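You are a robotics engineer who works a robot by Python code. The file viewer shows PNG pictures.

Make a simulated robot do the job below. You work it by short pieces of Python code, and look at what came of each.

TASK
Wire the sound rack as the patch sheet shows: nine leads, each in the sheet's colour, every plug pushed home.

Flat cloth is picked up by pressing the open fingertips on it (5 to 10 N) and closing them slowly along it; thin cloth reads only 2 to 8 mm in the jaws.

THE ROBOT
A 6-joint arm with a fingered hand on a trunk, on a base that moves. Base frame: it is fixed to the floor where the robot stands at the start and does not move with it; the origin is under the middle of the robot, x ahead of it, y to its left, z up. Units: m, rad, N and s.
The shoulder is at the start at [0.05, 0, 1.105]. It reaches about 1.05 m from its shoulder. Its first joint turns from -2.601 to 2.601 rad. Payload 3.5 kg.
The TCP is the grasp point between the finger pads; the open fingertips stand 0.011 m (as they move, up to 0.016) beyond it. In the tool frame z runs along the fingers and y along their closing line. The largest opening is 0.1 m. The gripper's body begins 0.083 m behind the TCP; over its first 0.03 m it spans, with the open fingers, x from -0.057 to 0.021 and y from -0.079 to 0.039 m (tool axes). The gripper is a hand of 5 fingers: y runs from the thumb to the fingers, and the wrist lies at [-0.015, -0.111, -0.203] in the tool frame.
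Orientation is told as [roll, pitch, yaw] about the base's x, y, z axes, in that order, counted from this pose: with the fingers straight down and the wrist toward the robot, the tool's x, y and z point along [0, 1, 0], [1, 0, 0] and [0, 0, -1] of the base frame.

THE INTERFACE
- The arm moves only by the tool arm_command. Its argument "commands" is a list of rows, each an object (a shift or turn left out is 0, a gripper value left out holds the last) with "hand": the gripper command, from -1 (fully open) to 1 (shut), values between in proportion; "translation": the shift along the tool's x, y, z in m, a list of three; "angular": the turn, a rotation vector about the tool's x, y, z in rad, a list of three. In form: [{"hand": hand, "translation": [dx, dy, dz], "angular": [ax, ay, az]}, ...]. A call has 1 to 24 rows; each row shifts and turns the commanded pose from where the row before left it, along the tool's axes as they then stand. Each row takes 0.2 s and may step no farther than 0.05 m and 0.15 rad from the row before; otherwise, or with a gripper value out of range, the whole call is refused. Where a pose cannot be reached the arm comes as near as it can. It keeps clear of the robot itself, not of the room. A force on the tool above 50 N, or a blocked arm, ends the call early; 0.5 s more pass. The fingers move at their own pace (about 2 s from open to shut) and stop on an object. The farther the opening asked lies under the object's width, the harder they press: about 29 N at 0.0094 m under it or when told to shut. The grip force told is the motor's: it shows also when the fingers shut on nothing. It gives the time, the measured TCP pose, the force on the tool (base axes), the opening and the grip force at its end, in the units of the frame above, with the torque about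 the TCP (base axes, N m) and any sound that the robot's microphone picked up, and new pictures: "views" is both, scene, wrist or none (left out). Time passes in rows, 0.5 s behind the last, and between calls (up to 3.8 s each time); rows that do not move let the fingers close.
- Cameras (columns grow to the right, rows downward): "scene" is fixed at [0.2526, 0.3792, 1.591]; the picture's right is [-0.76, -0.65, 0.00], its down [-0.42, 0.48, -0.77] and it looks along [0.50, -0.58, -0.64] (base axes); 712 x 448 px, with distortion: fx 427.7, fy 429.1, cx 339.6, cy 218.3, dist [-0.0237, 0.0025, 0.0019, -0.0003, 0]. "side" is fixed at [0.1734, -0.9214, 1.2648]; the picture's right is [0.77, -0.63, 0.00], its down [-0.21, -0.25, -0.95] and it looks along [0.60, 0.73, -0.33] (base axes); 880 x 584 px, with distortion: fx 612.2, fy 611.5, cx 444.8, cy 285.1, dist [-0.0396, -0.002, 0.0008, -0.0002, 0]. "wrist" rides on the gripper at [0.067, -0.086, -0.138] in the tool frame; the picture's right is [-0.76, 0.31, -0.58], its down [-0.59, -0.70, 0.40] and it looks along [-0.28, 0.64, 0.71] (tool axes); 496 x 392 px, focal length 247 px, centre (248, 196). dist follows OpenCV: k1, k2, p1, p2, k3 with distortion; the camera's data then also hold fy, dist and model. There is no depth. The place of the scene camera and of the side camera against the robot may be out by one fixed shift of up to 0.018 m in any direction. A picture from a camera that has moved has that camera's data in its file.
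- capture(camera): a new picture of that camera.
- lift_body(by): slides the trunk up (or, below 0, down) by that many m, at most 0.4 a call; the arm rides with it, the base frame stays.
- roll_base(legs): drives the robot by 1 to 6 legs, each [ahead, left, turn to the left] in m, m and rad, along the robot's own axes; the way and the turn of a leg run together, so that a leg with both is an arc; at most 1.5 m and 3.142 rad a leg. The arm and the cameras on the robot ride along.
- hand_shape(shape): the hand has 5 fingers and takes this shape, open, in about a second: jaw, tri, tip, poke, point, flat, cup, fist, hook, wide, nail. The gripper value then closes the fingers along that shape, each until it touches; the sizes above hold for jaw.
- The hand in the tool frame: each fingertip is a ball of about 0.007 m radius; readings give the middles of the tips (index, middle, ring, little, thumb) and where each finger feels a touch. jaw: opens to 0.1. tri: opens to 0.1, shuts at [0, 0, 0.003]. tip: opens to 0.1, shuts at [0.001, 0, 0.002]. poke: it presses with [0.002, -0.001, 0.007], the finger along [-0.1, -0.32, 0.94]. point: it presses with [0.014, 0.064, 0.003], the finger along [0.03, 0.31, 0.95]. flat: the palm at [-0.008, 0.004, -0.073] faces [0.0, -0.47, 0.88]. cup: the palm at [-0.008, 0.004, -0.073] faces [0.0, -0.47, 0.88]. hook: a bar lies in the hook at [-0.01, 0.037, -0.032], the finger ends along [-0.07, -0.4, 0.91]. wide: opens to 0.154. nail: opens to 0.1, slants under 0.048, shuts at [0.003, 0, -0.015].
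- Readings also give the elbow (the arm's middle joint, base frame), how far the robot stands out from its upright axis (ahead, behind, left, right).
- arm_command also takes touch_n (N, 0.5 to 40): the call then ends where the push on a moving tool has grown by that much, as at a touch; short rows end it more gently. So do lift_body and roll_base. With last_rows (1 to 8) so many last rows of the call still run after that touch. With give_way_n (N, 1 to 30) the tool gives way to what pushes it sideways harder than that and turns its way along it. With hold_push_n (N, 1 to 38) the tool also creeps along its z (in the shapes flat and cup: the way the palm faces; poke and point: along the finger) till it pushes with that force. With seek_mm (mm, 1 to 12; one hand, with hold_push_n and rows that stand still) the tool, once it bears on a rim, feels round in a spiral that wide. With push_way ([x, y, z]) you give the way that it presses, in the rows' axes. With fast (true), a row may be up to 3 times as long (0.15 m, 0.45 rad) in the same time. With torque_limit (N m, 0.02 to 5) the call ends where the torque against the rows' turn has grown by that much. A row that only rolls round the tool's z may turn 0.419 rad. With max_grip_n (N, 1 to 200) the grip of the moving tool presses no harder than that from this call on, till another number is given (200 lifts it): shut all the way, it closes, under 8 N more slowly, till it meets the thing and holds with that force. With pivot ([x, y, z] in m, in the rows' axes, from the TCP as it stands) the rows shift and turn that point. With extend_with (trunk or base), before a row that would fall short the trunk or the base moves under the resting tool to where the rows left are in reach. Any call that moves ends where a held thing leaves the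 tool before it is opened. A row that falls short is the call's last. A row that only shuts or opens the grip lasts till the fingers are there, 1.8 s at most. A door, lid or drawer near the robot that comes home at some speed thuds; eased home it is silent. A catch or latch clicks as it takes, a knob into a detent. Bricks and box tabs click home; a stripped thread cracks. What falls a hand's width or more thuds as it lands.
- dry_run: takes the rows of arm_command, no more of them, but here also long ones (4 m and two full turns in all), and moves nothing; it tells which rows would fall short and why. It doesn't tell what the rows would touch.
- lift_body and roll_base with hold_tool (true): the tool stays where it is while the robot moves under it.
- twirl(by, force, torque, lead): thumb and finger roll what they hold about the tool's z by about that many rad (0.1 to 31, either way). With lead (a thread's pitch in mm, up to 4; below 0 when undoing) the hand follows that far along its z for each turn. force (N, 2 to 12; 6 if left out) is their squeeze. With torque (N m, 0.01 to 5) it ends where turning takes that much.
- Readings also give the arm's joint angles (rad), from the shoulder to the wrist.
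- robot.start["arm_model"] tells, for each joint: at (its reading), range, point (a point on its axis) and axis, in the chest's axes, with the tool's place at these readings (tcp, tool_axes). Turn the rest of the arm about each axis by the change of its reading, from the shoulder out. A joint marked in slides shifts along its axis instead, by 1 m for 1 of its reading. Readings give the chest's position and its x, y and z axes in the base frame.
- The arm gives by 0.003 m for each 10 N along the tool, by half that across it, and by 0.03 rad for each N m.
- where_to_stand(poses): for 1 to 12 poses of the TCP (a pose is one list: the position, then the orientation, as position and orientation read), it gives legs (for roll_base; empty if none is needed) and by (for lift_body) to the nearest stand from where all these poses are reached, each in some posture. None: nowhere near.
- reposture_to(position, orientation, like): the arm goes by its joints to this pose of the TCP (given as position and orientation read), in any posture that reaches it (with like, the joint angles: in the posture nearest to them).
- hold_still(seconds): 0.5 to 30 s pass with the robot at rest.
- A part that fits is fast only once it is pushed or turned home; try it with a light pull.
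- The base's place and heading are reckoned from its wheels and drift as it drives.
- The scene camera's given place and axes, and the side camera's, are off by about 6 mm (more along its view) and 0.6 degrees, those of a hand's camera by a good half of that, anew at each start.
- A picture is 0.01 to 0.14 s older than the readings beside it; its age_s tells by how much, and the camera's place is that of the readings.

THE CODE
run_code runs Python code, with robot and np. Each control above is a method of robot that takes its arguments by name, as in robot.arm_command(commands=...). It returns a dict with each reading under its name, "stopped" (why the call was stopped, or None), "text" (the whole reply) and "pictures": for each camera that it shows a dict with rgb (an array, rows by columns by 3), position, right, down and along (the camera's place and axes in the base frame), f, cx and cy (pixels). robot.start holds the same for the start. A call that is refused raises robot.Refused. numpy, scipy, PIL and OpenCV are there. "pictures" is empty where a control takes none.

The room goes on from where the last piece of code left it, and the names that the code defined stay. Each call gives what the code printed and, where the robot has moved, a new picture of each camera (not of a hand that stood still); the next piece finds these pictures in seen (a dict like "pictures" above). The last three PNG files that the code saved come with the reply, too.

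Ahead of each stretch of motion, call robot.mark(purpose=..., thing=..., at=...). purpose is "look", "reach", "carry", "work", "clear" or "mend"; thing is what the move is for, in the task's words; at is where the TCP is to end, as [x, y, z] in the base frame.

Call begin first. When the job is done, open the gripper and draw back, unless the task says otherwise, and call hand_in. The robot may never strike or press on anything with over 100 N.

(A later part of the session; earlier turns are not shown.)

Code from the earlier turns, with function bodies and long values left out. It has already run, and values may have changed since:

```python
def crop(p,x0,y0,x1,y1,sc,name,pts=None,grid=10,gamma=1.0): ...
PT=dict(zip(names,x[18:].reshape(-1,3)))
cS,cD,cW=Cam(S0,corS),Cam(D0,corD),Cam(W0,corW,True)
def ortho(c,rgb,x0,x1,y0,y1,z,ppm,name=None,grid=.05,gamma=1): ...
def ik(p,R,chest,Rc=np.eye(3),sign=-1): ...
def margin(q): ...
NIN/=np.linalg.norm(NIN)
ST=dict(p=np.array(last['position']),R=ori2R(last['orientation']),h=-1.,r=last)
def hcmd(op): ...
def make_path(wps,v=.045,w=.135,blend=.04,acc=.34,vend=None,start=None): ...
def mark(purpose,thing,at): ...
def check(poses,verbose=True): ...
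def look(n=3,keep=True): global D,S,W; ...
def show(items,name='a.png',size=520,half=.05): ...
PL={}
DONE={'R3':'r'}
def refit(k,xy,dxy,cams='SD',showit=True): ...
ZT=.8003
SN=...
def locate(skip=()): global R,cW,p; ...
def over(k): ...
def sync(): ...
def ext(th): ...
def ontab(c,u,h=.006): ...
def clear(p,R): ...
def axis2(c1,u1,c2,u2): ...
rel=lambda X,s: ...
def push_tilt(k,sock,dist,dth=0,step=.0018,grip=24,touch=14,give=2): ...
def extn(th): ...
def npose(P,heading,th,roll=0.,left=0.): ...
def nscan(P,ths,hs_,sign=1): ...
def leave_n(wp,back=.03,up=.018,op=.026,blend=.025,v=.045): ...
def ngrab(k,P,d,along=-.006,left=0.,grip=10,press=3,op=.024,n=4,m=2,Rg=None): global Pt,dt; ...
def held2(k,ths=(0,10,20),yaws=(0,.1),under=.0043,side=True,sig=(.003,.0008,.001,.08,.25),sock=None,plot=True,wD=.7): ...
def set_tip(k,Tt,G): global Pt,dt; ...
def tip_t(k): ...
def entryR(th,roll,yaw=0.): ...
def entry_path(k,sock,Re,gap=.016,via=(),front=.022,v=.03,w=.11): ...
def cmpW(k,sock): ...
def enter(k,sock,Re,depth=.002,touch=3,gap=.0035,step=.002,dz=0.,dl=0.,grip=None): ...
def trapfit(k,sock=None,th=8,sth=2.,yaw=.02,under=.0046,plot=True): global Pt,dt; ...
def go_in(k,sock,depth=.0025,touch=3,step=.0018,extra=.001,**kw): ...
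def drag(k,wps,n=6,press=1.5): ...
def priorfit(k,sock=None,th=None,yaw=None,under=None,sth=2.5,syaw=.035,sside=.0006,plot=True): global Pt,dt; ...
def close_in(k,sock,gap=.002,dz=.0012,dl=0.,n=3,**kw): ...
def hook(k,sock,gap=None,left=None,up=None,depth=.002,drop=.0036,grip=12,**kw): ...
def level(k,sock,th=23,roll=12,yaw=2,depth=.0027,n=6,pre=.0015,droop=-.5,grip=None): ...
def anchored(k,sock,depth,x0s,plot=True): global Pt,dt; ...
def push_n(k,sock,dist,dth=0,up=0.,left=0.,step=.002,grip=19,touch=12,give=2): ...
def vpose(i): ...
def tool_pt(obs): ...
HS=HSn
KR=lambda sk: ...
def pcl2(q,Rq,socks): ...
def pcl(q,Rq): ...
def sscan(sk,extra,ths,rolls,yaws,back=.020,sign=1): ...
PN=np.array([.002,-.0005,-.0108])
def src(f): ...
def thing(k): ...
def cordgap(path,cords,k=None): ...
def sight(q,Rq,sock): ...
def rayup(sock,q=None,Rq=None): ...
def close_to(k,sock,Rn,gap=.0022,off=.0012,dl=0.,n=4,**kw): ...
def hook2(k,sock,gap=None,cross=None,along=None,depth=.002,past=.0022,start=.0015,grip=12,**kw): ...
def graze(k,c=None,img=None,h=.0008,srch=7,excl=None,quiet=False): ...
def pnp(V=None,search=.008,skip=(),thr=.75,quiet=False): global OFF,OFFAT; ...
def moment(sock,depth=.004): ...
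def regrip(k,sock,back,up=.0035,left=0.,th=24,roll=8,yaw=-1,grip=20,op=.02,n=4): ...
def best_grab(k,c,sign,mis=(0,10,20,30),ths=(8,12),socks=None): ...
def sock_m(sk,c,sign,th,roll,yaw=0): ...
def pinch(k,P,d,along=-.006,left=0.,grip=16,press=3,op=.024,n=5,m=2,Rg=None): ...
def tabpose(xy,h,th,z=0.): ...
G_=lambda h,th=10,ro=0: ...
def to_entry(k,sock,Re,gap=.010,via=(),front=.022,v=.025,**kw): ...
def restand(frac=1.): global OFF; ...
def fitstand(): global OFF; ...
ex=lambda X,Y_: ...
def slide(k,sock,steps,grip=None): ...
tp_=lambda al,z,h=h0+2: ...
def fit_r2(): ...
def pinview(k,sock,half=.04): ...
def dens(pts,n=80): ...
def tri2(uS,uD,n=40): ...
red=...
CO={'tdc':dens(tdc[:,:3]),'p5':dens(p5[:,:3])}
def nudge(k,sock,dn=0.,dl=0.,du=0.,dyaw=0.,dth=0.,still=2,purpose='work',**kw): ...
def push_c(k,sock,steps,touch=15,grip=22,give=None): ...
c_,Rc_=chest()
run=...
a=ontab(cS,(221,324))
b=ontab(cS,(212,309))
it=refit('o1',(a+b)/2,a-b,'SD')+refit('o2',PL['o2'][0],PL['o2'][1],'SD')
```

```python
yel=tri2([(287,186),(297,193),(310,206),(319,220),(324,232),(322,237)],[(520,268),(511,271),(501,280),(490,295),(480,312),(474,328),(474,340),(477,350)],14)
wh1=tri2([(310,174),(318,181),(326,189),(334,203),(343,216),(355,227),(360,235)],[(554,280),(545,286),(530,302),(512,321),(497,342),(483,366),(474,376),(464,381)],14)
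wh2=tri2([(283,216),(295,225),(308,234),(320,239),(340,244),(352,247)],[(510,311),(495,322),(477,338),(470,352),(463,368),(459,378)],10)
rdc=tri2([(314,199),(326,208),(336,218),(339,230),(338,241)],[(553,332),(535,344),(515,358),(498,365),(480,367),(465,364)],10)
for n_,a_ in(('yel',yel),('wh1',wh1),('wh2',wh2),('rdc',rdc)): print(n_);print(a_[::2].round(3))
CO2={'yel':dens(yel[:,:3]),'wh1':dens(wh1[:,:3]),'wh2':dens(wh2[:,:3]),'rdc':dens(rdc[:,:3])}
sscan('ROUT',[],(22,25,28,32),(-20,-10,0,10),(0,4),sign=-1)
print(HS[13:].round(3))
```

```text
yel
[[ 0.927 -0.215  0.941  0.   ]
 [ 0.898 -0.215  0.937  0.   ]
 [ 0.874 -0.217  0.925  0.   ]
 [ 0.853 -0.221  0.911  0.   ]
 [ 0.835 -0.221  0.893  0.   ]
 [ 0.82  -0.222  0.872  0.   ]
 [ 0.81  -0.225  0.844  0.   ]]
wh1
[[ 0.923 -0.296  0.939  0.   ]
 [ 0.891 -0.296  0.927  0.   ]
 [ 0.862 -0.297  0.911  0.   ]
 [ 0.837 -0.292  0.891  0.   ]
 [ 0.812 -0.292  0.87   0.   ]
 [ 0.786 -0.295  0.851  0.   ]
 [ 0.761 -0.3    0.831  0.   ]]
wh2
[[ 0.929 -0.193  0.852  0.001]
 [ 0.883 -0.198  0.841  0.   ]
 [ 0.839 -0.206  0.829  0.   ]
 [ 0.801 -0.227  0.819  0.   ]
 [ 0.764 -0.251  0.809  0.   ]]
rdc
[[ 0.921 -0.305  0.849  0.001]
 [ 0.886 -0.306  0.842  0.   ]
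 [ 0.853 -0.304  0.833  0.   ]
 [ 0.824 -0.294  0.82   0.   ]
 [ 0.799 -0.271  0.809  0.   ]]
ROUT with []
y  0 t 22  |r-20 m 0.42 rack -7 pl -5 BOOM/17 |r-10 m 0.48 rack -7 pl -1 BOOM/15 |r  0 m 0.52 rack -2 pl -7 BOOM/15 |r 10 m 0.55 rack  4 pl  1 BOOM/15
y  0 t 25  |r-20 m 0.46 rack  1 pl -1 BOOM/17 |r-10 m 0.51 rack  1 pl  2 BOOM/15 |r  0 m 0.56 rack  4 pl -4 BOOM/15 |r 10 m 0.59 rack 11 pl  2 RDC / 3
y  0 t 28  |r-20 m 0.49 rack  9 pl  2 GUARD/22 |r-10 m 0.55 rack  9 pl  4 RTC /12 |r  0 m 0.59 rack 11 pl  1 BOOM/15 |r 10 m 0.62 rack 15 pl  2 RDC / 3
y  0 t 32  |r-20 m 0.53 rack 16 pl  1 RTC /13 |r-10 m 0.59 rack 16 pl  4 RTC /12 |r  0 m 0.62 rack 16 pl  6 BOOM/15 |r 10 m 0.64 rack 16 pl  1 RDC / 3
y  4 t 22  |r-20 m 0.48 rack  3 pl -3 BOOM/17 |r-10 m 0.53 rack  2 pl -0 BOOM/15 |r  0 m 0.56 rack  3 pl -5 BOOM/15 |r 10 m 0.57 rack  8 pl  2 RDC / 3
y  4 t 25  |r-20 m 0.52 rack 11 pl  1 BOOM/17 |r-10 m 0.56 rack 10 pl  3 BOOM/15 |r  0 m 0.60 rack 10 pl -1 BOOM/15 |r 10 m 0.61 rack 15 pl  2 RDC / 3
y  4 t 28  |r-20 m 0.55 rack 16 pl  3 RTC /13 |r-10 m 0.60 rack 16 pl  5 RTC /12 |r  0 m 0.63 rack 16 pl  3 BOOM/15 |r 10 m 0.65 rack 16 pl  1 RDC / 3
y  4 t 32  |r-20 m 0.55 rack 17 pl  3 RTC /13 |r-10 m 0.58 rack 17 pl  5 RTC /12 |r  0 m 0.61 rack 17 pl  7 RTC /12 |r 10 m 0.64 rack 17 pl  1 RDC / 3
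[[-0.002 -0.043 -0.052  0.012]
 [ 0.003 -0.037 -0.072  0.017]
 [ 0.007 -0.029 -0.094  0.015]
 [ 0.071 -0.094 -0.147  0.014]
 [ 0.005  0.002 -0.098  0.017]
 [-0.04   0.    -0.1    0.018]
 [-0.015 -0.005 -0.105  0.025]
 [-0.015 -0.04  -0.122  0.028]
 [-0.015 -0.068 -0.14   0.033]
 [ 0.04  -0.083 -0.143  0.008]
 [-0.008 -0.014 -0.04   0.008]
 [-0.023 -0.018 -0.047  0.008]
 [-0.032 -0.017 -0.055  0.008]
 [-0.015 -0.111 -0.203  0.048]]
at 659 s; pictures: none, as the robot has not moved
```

```python
for back,ths in((.037,(20,22,24)),(.031,(24,26,28)),(.019,(28,30,32))):
    sscan('ROUT',[],ths,(-10,-5,0,4),(3,),back=back,sign=-1)
for ro in(-10,-5,0,4):
    Rg=entryR(22,ro,3);pg=PT['ROUT']-NIN*.040-Rg@PN;print(ro,sight(pg,Rg,'ROUT'),rel(pg+Rg@np.array([.067,-.086,-.138]),'ROUT'));cordgap([(pg,Rg)],CO2)
P,d=PL['o1'];pg,Rg=npose(P-d*.0065,167,12);print(margin(ik(pg,Rg,c_,Rc_,-1)),clear(pg,Rg)[1].min().round(3),pcl(pg,Rg).round(3));cordgap([(pg,Rg)],{'red':dens(red[:,:3])})
```

```text
ROUT with []
y  3 t 20  |r-10 m 0.57 rack 11 pl  7 RTC /12 |r -5 m 0.59 rack 11 pl  7 BOOM/15 |r  0 m 0.61 rack 11 pl  6 BOOM/15 |r  4 m 0.62 rack 14 pl  7 BOOM/15
y  3 t 22  |r-10 m 0.60 rack 17 pl  7 RTC /12 |r -5 m 0.62 rack 16 pl  8 RTC /12 |r  0 m 0.63 rack 17 pl  9 BOOM/15 |r  4 m 0.64 rack 18 pl  9 RDC / 3
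y  3 t 24  |r-10 m 0.61 rack 22 pl  7 RTC /12 |r -5 m 0.62 rack 21 pl  8 RTC /12 |r  0 m 0.64 rack 22 pl 10 RTC /12 |r  4 m 0.65 rack 23 pl  9 RDC / 3
ROUT with []
y  3 t 24  |r-10 m 0.59 rack 16 pl  6 RTC /12 |r -5 m 0.61 rack 15 pl  7 BOOM/15 |r  0 m 0.63 rack 16 pl  6 BOOM/15 |r  4 m 0.64 rack 18 pl  7 BOOM/15
y  3 t 26  |r-10 m 0.60 rack 21 pl  6 RTC /12 |r -5 m 0.62 rack 21 pl  7 RTC /12 |r  0 m 0.63 rack 21 pl  9 RTC /12 |r  4 m 0.64 rack 23 pl  8 RDC / 3
y  3 t 28  |r-10 m 0.60 rack 27 pl  6 RTC /12 |r -5 m 0.61 rack 26 pl  7 RTC /12 |r  0 m 0.63 rack 26 pl  9 RTC /12 |r  4 m 0.64 rack 27 pl  8 RDC / 3
ROUT with []
y  3 t 28  |r-10 m 0.58 rack 15 pl  5 RTC /12 |r -5 m 0.60 rack 14 pl  2 BOOM/15 |r  0 m 0.62 rack 15 pl  1 BOOM/15 |r  4 m 0.63 rack 15 pl  2 BOOM/15
y  3 t 30  |r-10 m 0.59 rack 16 pl  5 RTC /12 |r -5 m 0.61 rack 16 pl  5 BOOM/15 |r  0 m 0.62 rack 16 pl  4 BOOM/15 |r  4 m 0.63 rack 16 pl  5 BOOM/15
y  3 t 32  |r-10 m 0.59 rack 16 pl  5 RTC /12 |r -5 m 0.60 rack 16 pl  6 RTC /12 |r  0 m 0.62 rack 16 pl  7 BOOM/15 |r  4 m 0.63 rack 16 pl  6 RDC / 3
-10 (np.float64(44.7), 'RTC') [ 33.1 109.4 125.3]
[ 0.929 -0.251  0.841]  yel  -13 s19 t[ -0. -14.   2.]  wh1   15 s 9 t[-3. 27. -8.]  wh2    9 s12 t[ -0. -21.   2.]  rdc   26 s 3 t[-10.  13.  33.]
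-5 (np.float64(39.4), 'BOOM') [ 32.5  98.1 134.3]
[ 0.929 -0.25   0.841]  yel   -8 s15 t[ 0.  3. -8.]  wh1   12 s 9 t[ -1.  21. -12.]  wh2   10 s12 t[ -2. -22.   6.]  rdc   22 s 3 t[-8. 14. 29.]
0 (np.float64(22.5), 'BOOM') [ 31.9  86.  142.3]
[ 0.929 -0.249  0.841]  yel   -9 s15 t[-1. -5. -6.]  wh1    9 s10 t[ -2.  19. -11.]  wh2   12 s12 t[ -4. -22.  11.]  rdc   18 s 3 t[-7. 14. 24.]
4 (np.float64(8.0), 'BOOM') [ 31.3  75.9 147.9]
[ 0.929 -0.248  0.841]  yel   -6 s15 t[ -2. -11.  -4.]  wh1    7 s10 t[ -6.  15. -13.]  wh2   14 s12 t[ -5. -22.  14.]  rdc   14 s 3 t[-5. 14. 20.]
(np.float64(0.3781108820124232), 3) 0.061 0.037
[0.838 0.108 0.793]  red   14 s13 t[-11. -25.   6.]
at 659 s; pictures: none, as the robot has not moved
```

```python
wps=[(np.array([.845,-.44,.975]),G_(12,18,3)),(np.array([.80,-.2,.975]),G_(65,13)),(np.array([.805,.04,.935]),G_(132,12)),(pg+[-.004,.002,.055],G_(163,12)),(pg+[0,0,.011],Rg)]
path=leave_n(wps,op=.026)
CA=dict(CO2,red=dens(red[:,:3]),**CO)
def cordmin(path,cords):
    out={}
    for q,Rq in path:
        C=HS[:,:3]@Rq.T+q
        for n_,L in cords.items(): out[n_]=min(out.get(n_,9),(np.linalg.norm(C[:,None]-L[None,:,:3],axis=2)-HS[:,3][:,None]-.002).min())
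    print({a:round(float(b)*1e3) for a,b in out.items()})
cordmin(path[3:],CA);m=check(path[3:],verbose=False);assert m[0]>.03 and m[2]>.005
h=hcmd(.022);h2=hcmd(.026)
mark('clear','black lead',path[3][0]);run(path[:3],[1.,h,h],max_grip_n=14)
mark('reach',thing('o1'),path[-1][0]);run(path[3:],[h]*5+[h2]*(len(path)-8))
robot.capture(camera='wrist');P,d=over('o1')
```

```text
27 rows; margin 0.093 (joint 3, row 11) max step [0.04 0.03 0.   0.04 0.09 0.05 0.15] end [-0.22  1.29  0.    0.25  0.71 -1.25 -1.28] | table 0.015 (26, 12) rack 0.018 (0, 0)
gap to seated plugs 0.038, pin to rack 9.000
{'yel': 79, 'wh1': 79, 'wh2': 152, 'rdc': 149, 'red': 18, 'tdc': 90, 'p5': 91}
t 660.4 stop: - | p [ 0.9409 -0.5002  0.9274] err [ 0.3  0.1 -1.4] F [-0.5, 0.3, -0.4] open 0.0131 grip 0.0
t 664.4 stop: - | p [ 0.8006 -0.1343  0.9642] err [-0.8 -2.   0.5] F [0.3, 0.5, -0.3] open 0.0257 grip 0.0
t 668.0 stop: - | p [0.8376 0.1083 0.8057] err [-0.1  0.6  1.3] F [0.7, -0.6, 1.0] open 0.0257 grip 0.0
no rings; offset [0. 0. 0.]
true-cmd mm [-0.1  0.6  1.3] mrad [-1. -1. -2.]
planned plug from pinch along/left/up mm [  6.2   0.5 -14.6] turn 0.0
seen plug from pinch along/left/up mm [  6.    0.8 -14.6] turn -0.019
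at 668 s; pictures: scene, wrist, side, a.png
```

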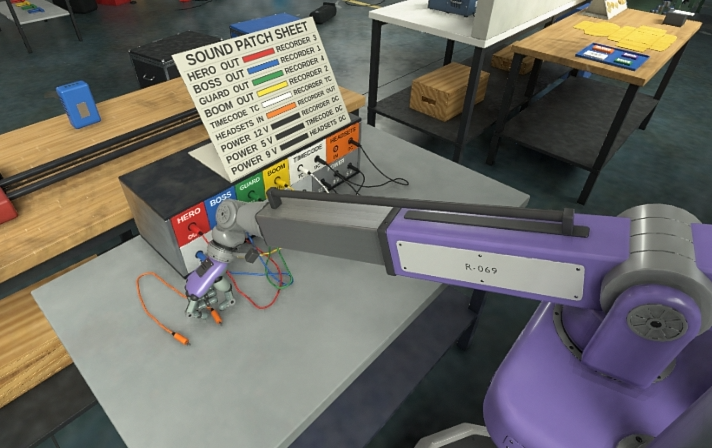

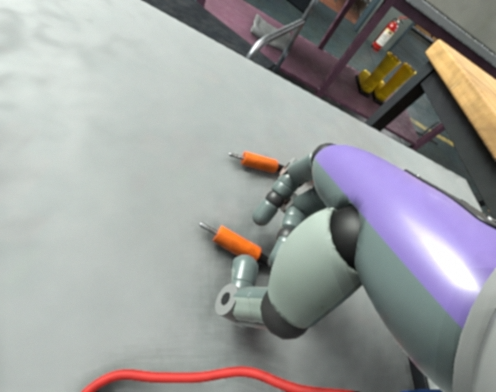

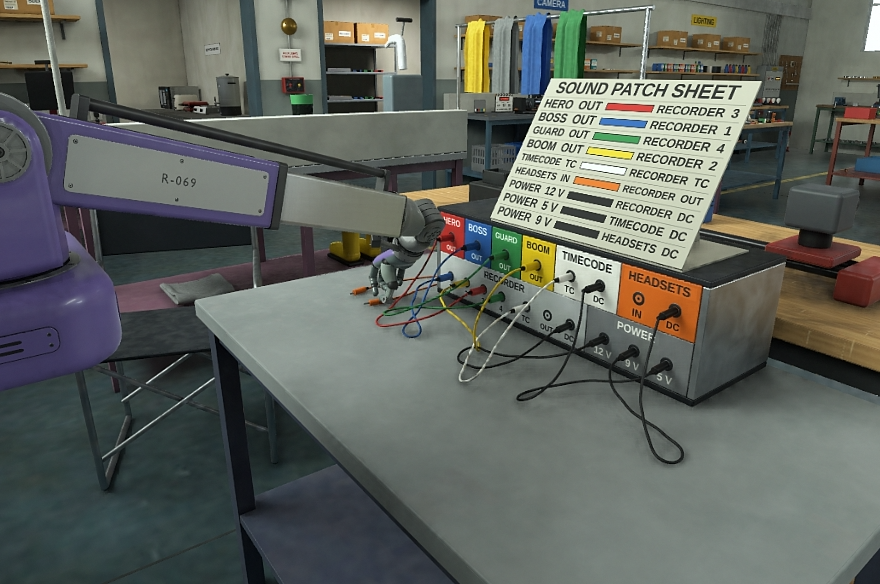

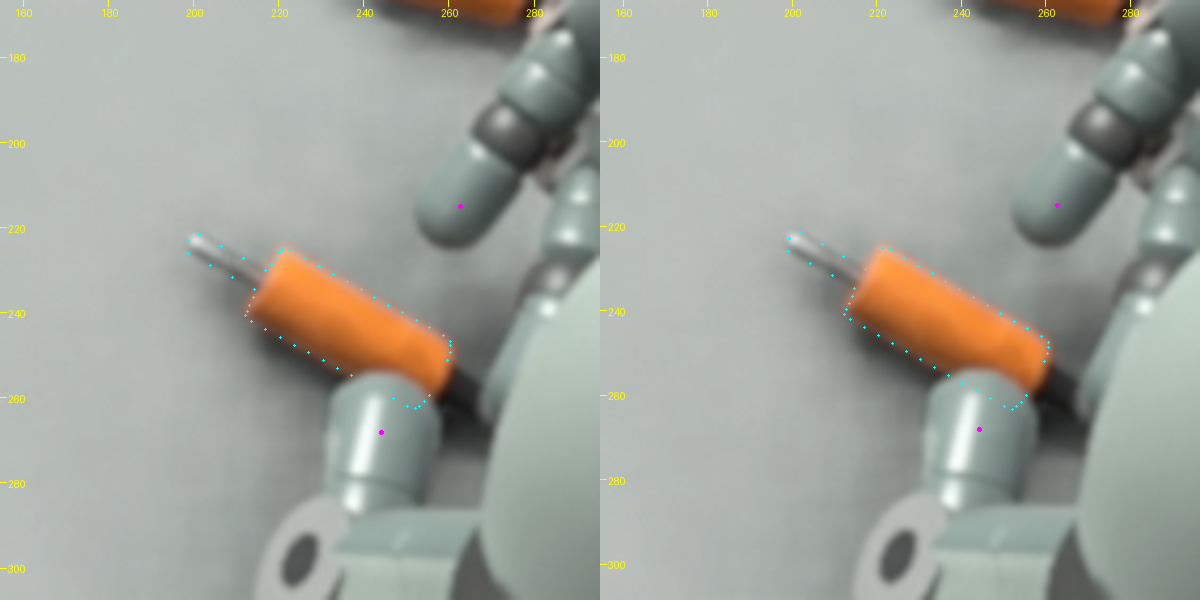

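```python
ngrab('o1',P,d,along=-.007,grip=16,op=.026,n=5,press=3.5)
```

```text
t 670.4 stop: - | p [0.8388 0.1064 0.7924] err [ 0.4 -0.8 -1. ] F [-1.2, 0.0, 2.1] open 0.0065 grip 10.4
    mean force: [-0.03, -0.38, 3.61]
    touch: [[0.0067, 0.0053, -0.0147], -, -, -, [0.0056, -0.006, -0.0121]]
tips [0.008, 0.0096, -0.0163] [0.003, -0.0126, -0.016]
no rings; offset [0. 0. 0.]
true-cmd mm [ 0.4 -0.8 -1. ] mrad [ 0. -0. -0.]
in hand [ 0.0106 -0.0013 -0.0124] [ 0.9734 -0.1008  0.2056] under the tips by 2.6 mm
tips along from centre [-0.0044, -0.007] heights [0.0097 0.0084]
at 671 s; pictures: scene, wrist, side, a.png
```

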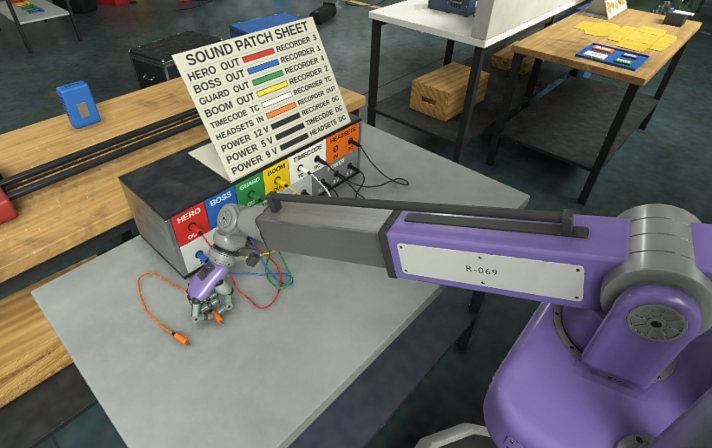

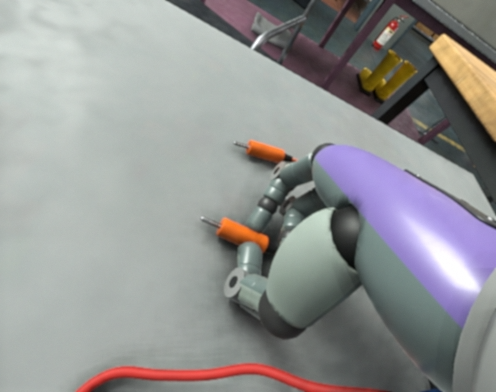

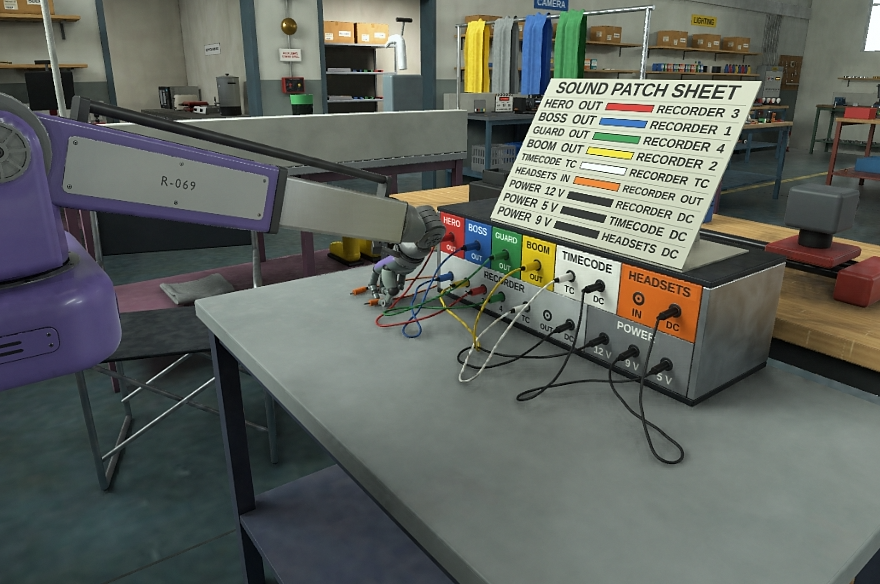

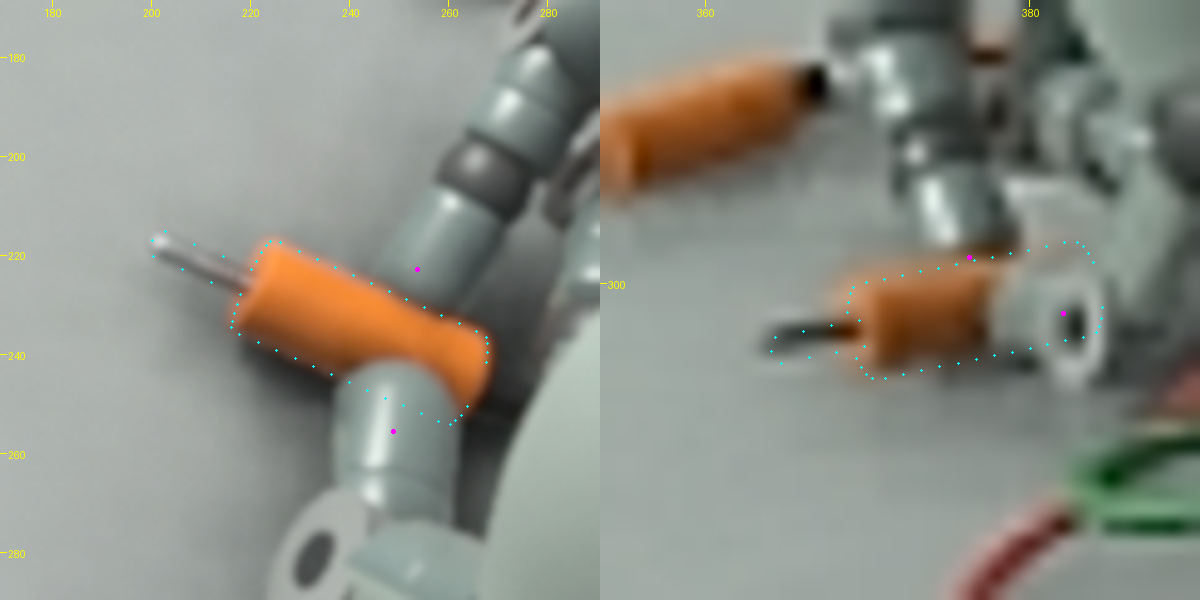

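```python
p0=ST['p'].copy();R0_=ST['R']
path=make_path([(p0+[0,0,.022],R0_),(p0+[-.035,.008,.08],G_(158,12))],v=.025,blend=.015,acc=.25);check(path)
mark('carry',thing('o1')+' to '+SN['ROUT'],path[-1][0]);r=run(path,1.,max_grip_n=14);print(r['fingertips'][0],r['fingertips'][4])
robot.capture(camera='wrist');locate()
Pt,dt=held2('o1',ths=(5,12,20),yaws=(-.1,),under=.003)
```

```text
7 rows; margin 0.400 (joint 3, row 0) max step [0.01 0.02 0.   0.02 0.01 0.02 0.06] end [-0.24  1.37  0.    0.18  0.68 -1.2  -1.09] | table 0.009 (0, 12) rack 0.060 (0, 26)
t 672.6 stop: - | p [0.8034 0.116  0.8715] err [-0.4  1.6 -0.9] F [-0.3, -0.4, 0.0] open 0.0069 grip 5.4
    touch: [[0.0045, 0.0057, -0.015], -, -, -, [0.0036, -0.006, -0.0142]]
[0.0028, 0.0108, -0.0153] [0.0028, -0.0111, -0.0161]
no rings; offset [0. 0. 0.]
true-cmd mm [-0.4  1.6 -0.9] mrad [-2.  3.  1.]
-5.533 along -7.6 side -0.2 under 2.1 yaw -0.033 theta_rel 9.8
-5.533 along -7.6 side -0.1 under 2.1 yaw -0.033 theta_rel 9.8
-5.533 along -7.6 side -0.2 under 2.1 yaw -0.033 theta_rel 9.8
at 673 s; pictures: scene, wrist, side, a.png
```

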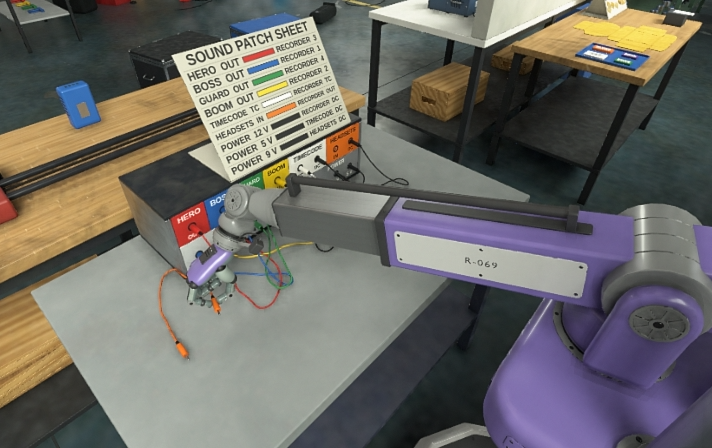

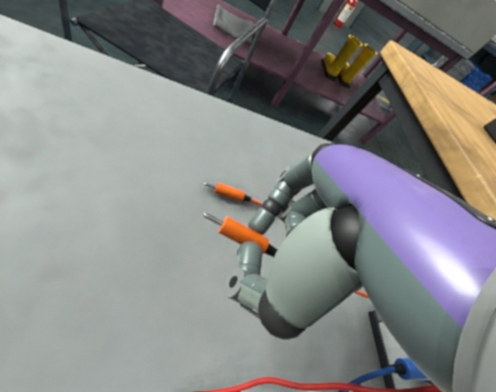

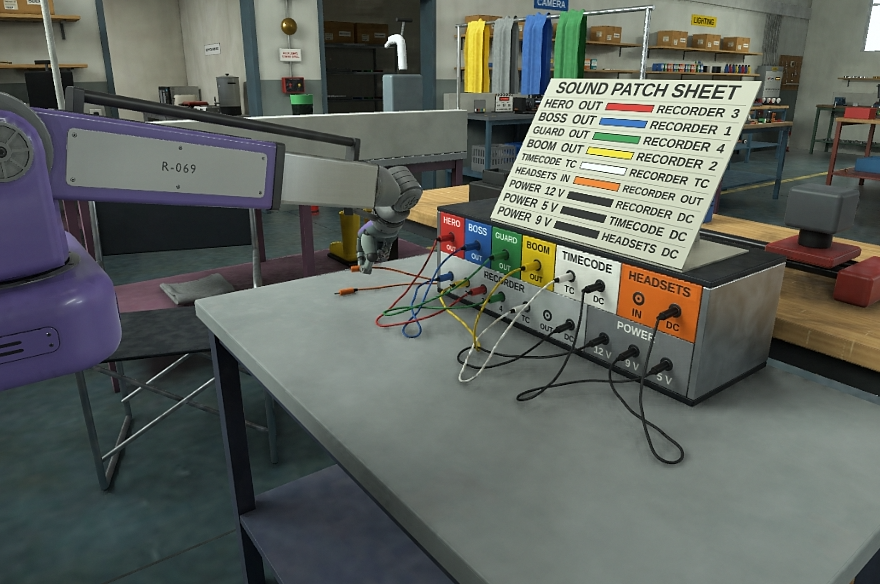

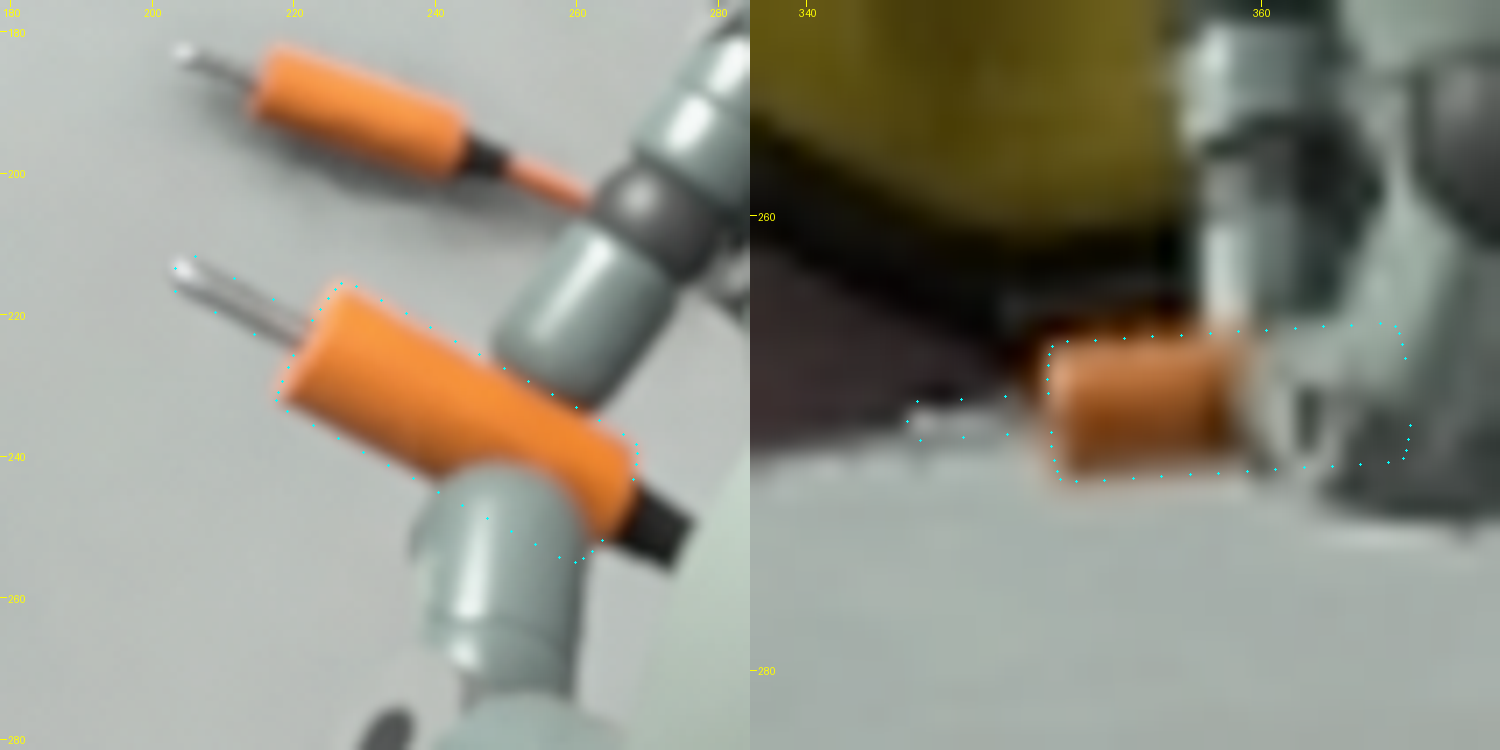

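```python
path=make_path([(np.array([.745,.15,1.04]),G_(125,14)),(np.array([.67,.165,1.17]),G_(70,16)),(np.array([.625,.115,1.195]),G_(30,16))],v=.032,w=.12,blend=.04,acc=.25);m=check(path)
assert m[0]>.03
mark('carry',thing('o1')+' to '+SN['ROUT'],path[-1][0]);r=run(path,1.,max_grip_n=13);print(r['fingertips'][0],r['fingertips'][4])
robot.capture(camera='wrist');locate()
Pt,dt=held2('o1',ths=(0,10),yaws=(-.03,),under=.0025)
crop(D,200,60,520,380,3,'c.png',grid=50)
```

```text
23 rows; margin 0.024 (joint 3, row 13) max step [0.04 0.05 0.   0.02 0.11 0.08 0.18] end [-0.8   1.95  0.    0.02 -0.72 -1.81  1.71] | table 0.090 (0, 12) rack 0.104 (0, 11)
Traceback (most recent call last):
  File "code376", line 2, in <module>
    assert m[0]>.03
           ^^^^^^^^
AssertionError
at 673 s; pictures: none, as the robot has not moved
```

```python
path=make_path([(np.array([.755,.16,1.04]),G_(125,14)),(np.array([.685,.18,1.17]),G_(70,16)),(np.array([.625,.12,1.195]),G_(28,16))],v=.032,w=.12,blend=.04,acc=.25);m=check(path)
assert m[0]>.03
mark('carry',thing('o1')+' to '+SN['ROUT'],path[-1][0]);r=run(path,1.,max_grip_n=13);print(r['fingertips'][0],r['fingertips'][4])
robot.capture(camera='wrist');locate()
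Pt,dt=held2('o1',ths=(0,10),yaws=(-.03,),under=.0025)
crop(D,200,60,520,380,3,'c.png',grid=50)
```

```text
23 rows; margin 0.115 (joint 3, row 12) max step [0.04 0.05 0.   0.02 0.11 0.08 0.18] end [-0.81  1.94  0.    0.03 -0.72 -1.83  1.74] | table 0.090 (0, 12) rack 0.103 (0, 11)
t 678.3 stop: - | p [0.6254 0.1187 1.1939] err [ 0.4 -1.3 -1.1] F [-0.5, -0.2, -0.3] open 0.0031 grip 5.5
    touch: [[0.0046, 0.0047, -0.0124], -, -, -, [0.002, -0.0058, -0.0088]]
[0.0052, 0.0091, -0.0151] [0.0038, -0.0107, -0.0156]
pnp ['ROUT'] offset [-0.3 -0.4  0.2] [-0.6 -0.3  0.4] rms px 0.05 bad []
true-cmd mm [ 0.1 -1.7 -0.9] mrad [ 5. -0.  4.]
-4.853 along -6.5 side -0.1 under 5.4 yaw 0.068 theta_rel 3.0
-4.853 along -6.4 side -0.1 under 5.4 yaw 0.068 theta_rel 3.0
at 679 s; pictures: scene, wrist, side, a.png, c.png
```

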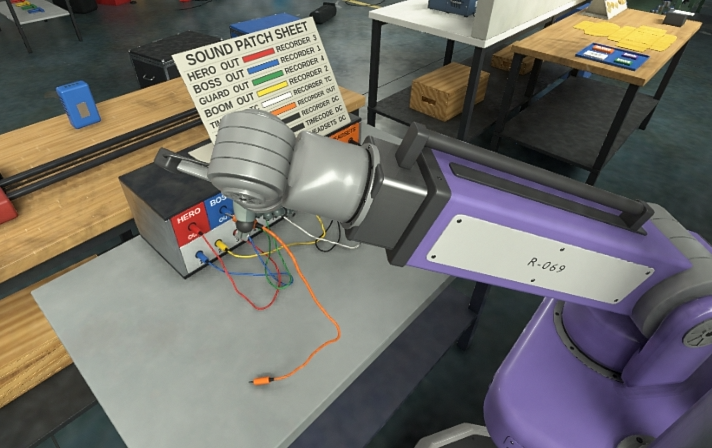

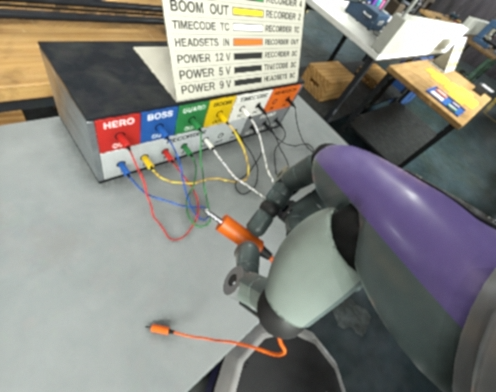

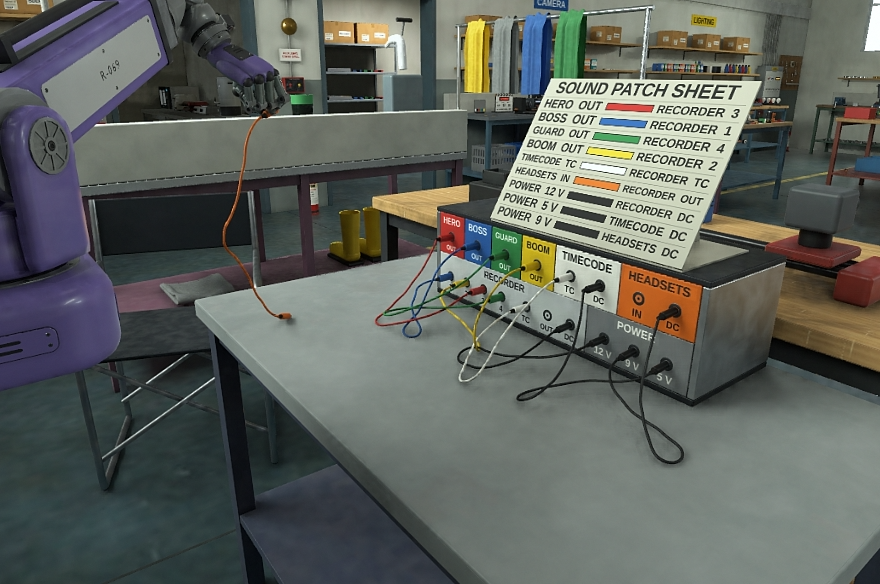

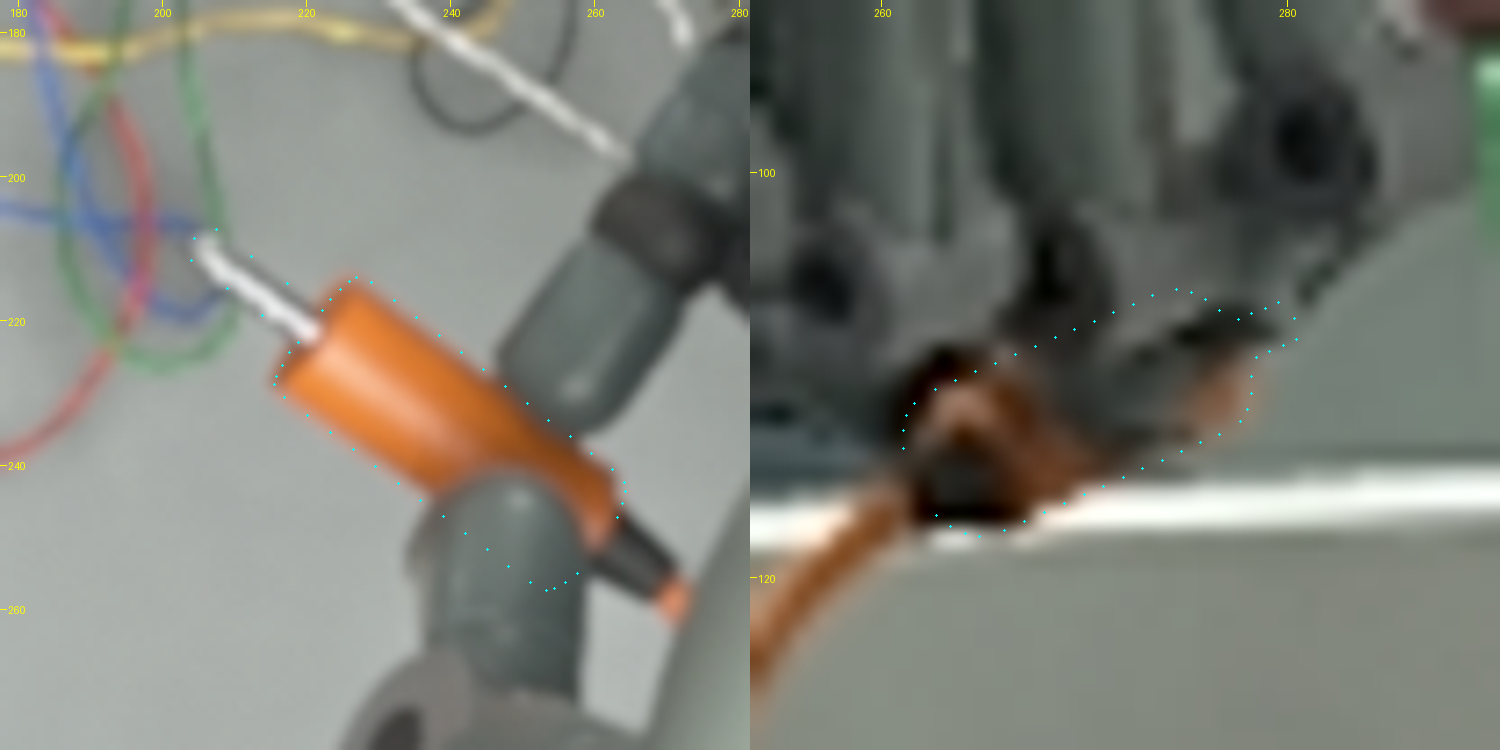

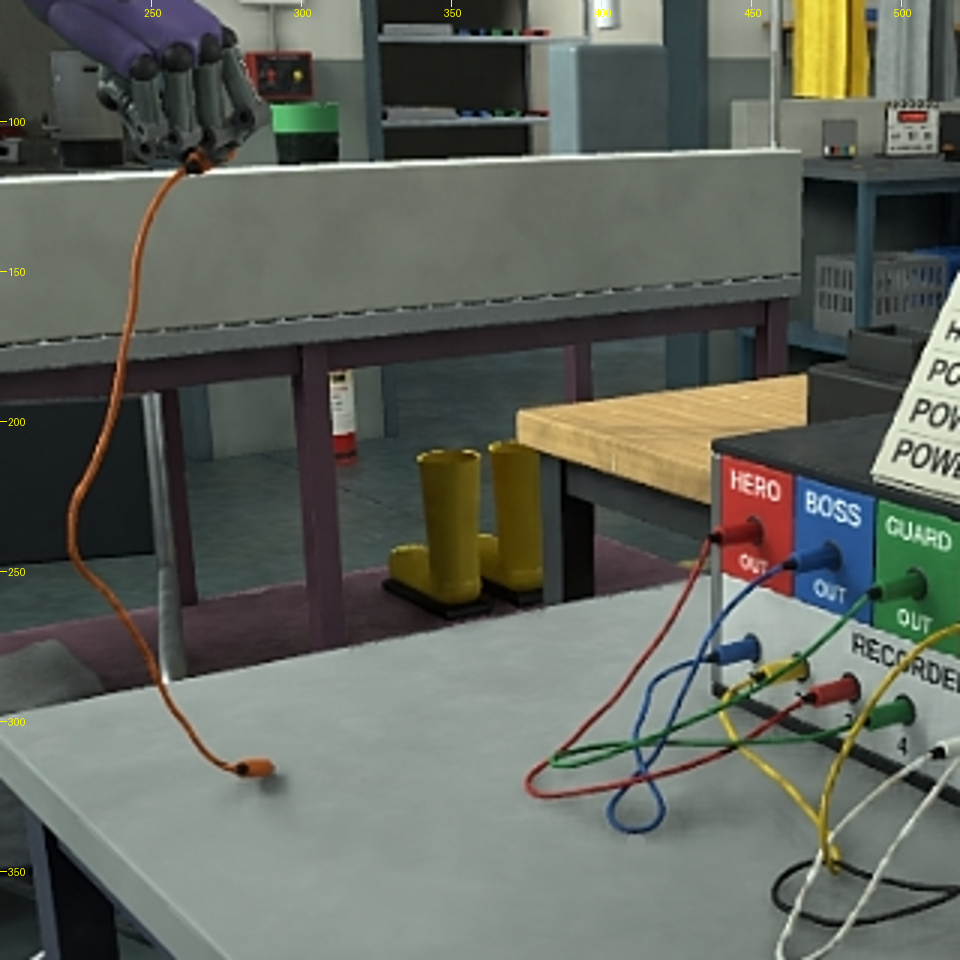

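```python
pg,Rg=npose(np.array([.668,-.185,ZT]),-5,12)
path=make_path([(np.array([.65,.02,1.04]),G_(8,12)),(np.array([.668,-.14,.87]),G_(-5,12)),(pg+[0,0,.016],Rg)],v=.04,w=.12,blend=.04,acc=.22);m=check(path)
assert m[0]>.02
mark('carry',thing('o1')+' to '+SN['ROUT'],path[-1][0]);r=run(path,1.);print(r['fingertips'][0],r['fingertips'][4])
robot.capture(camera='wrist');locate()
Pt,dt=held2('o1',ths=(0,10),yaws=(.03,),under=.005,side=False)
ortho(cS,S['rgb'],.48,1.0,-.4,.3,ZT+.003,1500,'b.png');
```

```text
17 rows; margin -0.058 (joint 3, row 9) max step [0.05 0.06 0.   0.01 0.01 0.06 0.06] end [-0.21  1.16  0.    0.01 -0.71 -1.26  2.19] | table 0.020 (16, 12) rack 0.245 (16, 16)
Traceback (most recent call last):
  File "code378", line 3, in <module>
    assert m[0]>.02
           ^^^^^^^^
AssertionError
at 679 s; pictures: none, as the robot has not moved
```

```python
pg,Rg=npose(np.array([.665,-.185,ZT]),-24,12)
path=make_path([(np.array([.655,.02,1.04]),G_(-5,12)),(np.array([.668,-.14,.87]),G_(-24,12)),(pg+[0,0,.016],Rg)],v=.04,w=.12,blend=.04,acc=.22);m=check(path)
assert m[0]>.02
mark('carry',thing('o1')+' to '+SN['ROUT'],path[-1][0]);r=run(path,1.);print(r['fingertips'][0],r['fingertips'][4])
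robot.capture(camera='wrist');locate()
Pt,dt=held2('o1',ths=(0,10),yaws=(.03,),under=.005,side=False)
ortho(cS,S['rgb'],.48,1.0,-.4,.3,ZT+.003,1500,'b.png');
```

```text
17 rows; margin 0.123 (joint 3, row 3) max step [0.05 0.06 0.   0.01 0.02 0.05 0.09] end [-0.21  1.19  0.    0.04 -0.63 -1.47  2.41] | table 0.020 (16, 12) rack 0.220 (14, 16)
t 682.6 stop: - | p [ 0.6666 -0.1879  0.8069] err [ 1.9 -2.5 -2.5] F [0.4, -0.2, 0.3] open 0.0034 grip 5.8
    touch: [[0.0023, 0.005, -0.0116], -, -, -, [0.0007, -0.0049, -0.0088]]
[0.0037, 0.0091, -0.0144] [0.0038, -0.0107, -0.0156]
no rings; offset [0. 0. 0.]
true-cmd mm [ 1.9 -2.5 -2.5] mrad [9. 4. 1.]
-2.541 along -7.8 side 0.2 under 5.2 yaw 0.027 theta_rel 6.7
-2.541 along -7.8 side 0.2 under 5.2 yaw 0.026 theta_rel 6.7
at 683 s; pictures: scene, wrist, side, a.png, b.png
```

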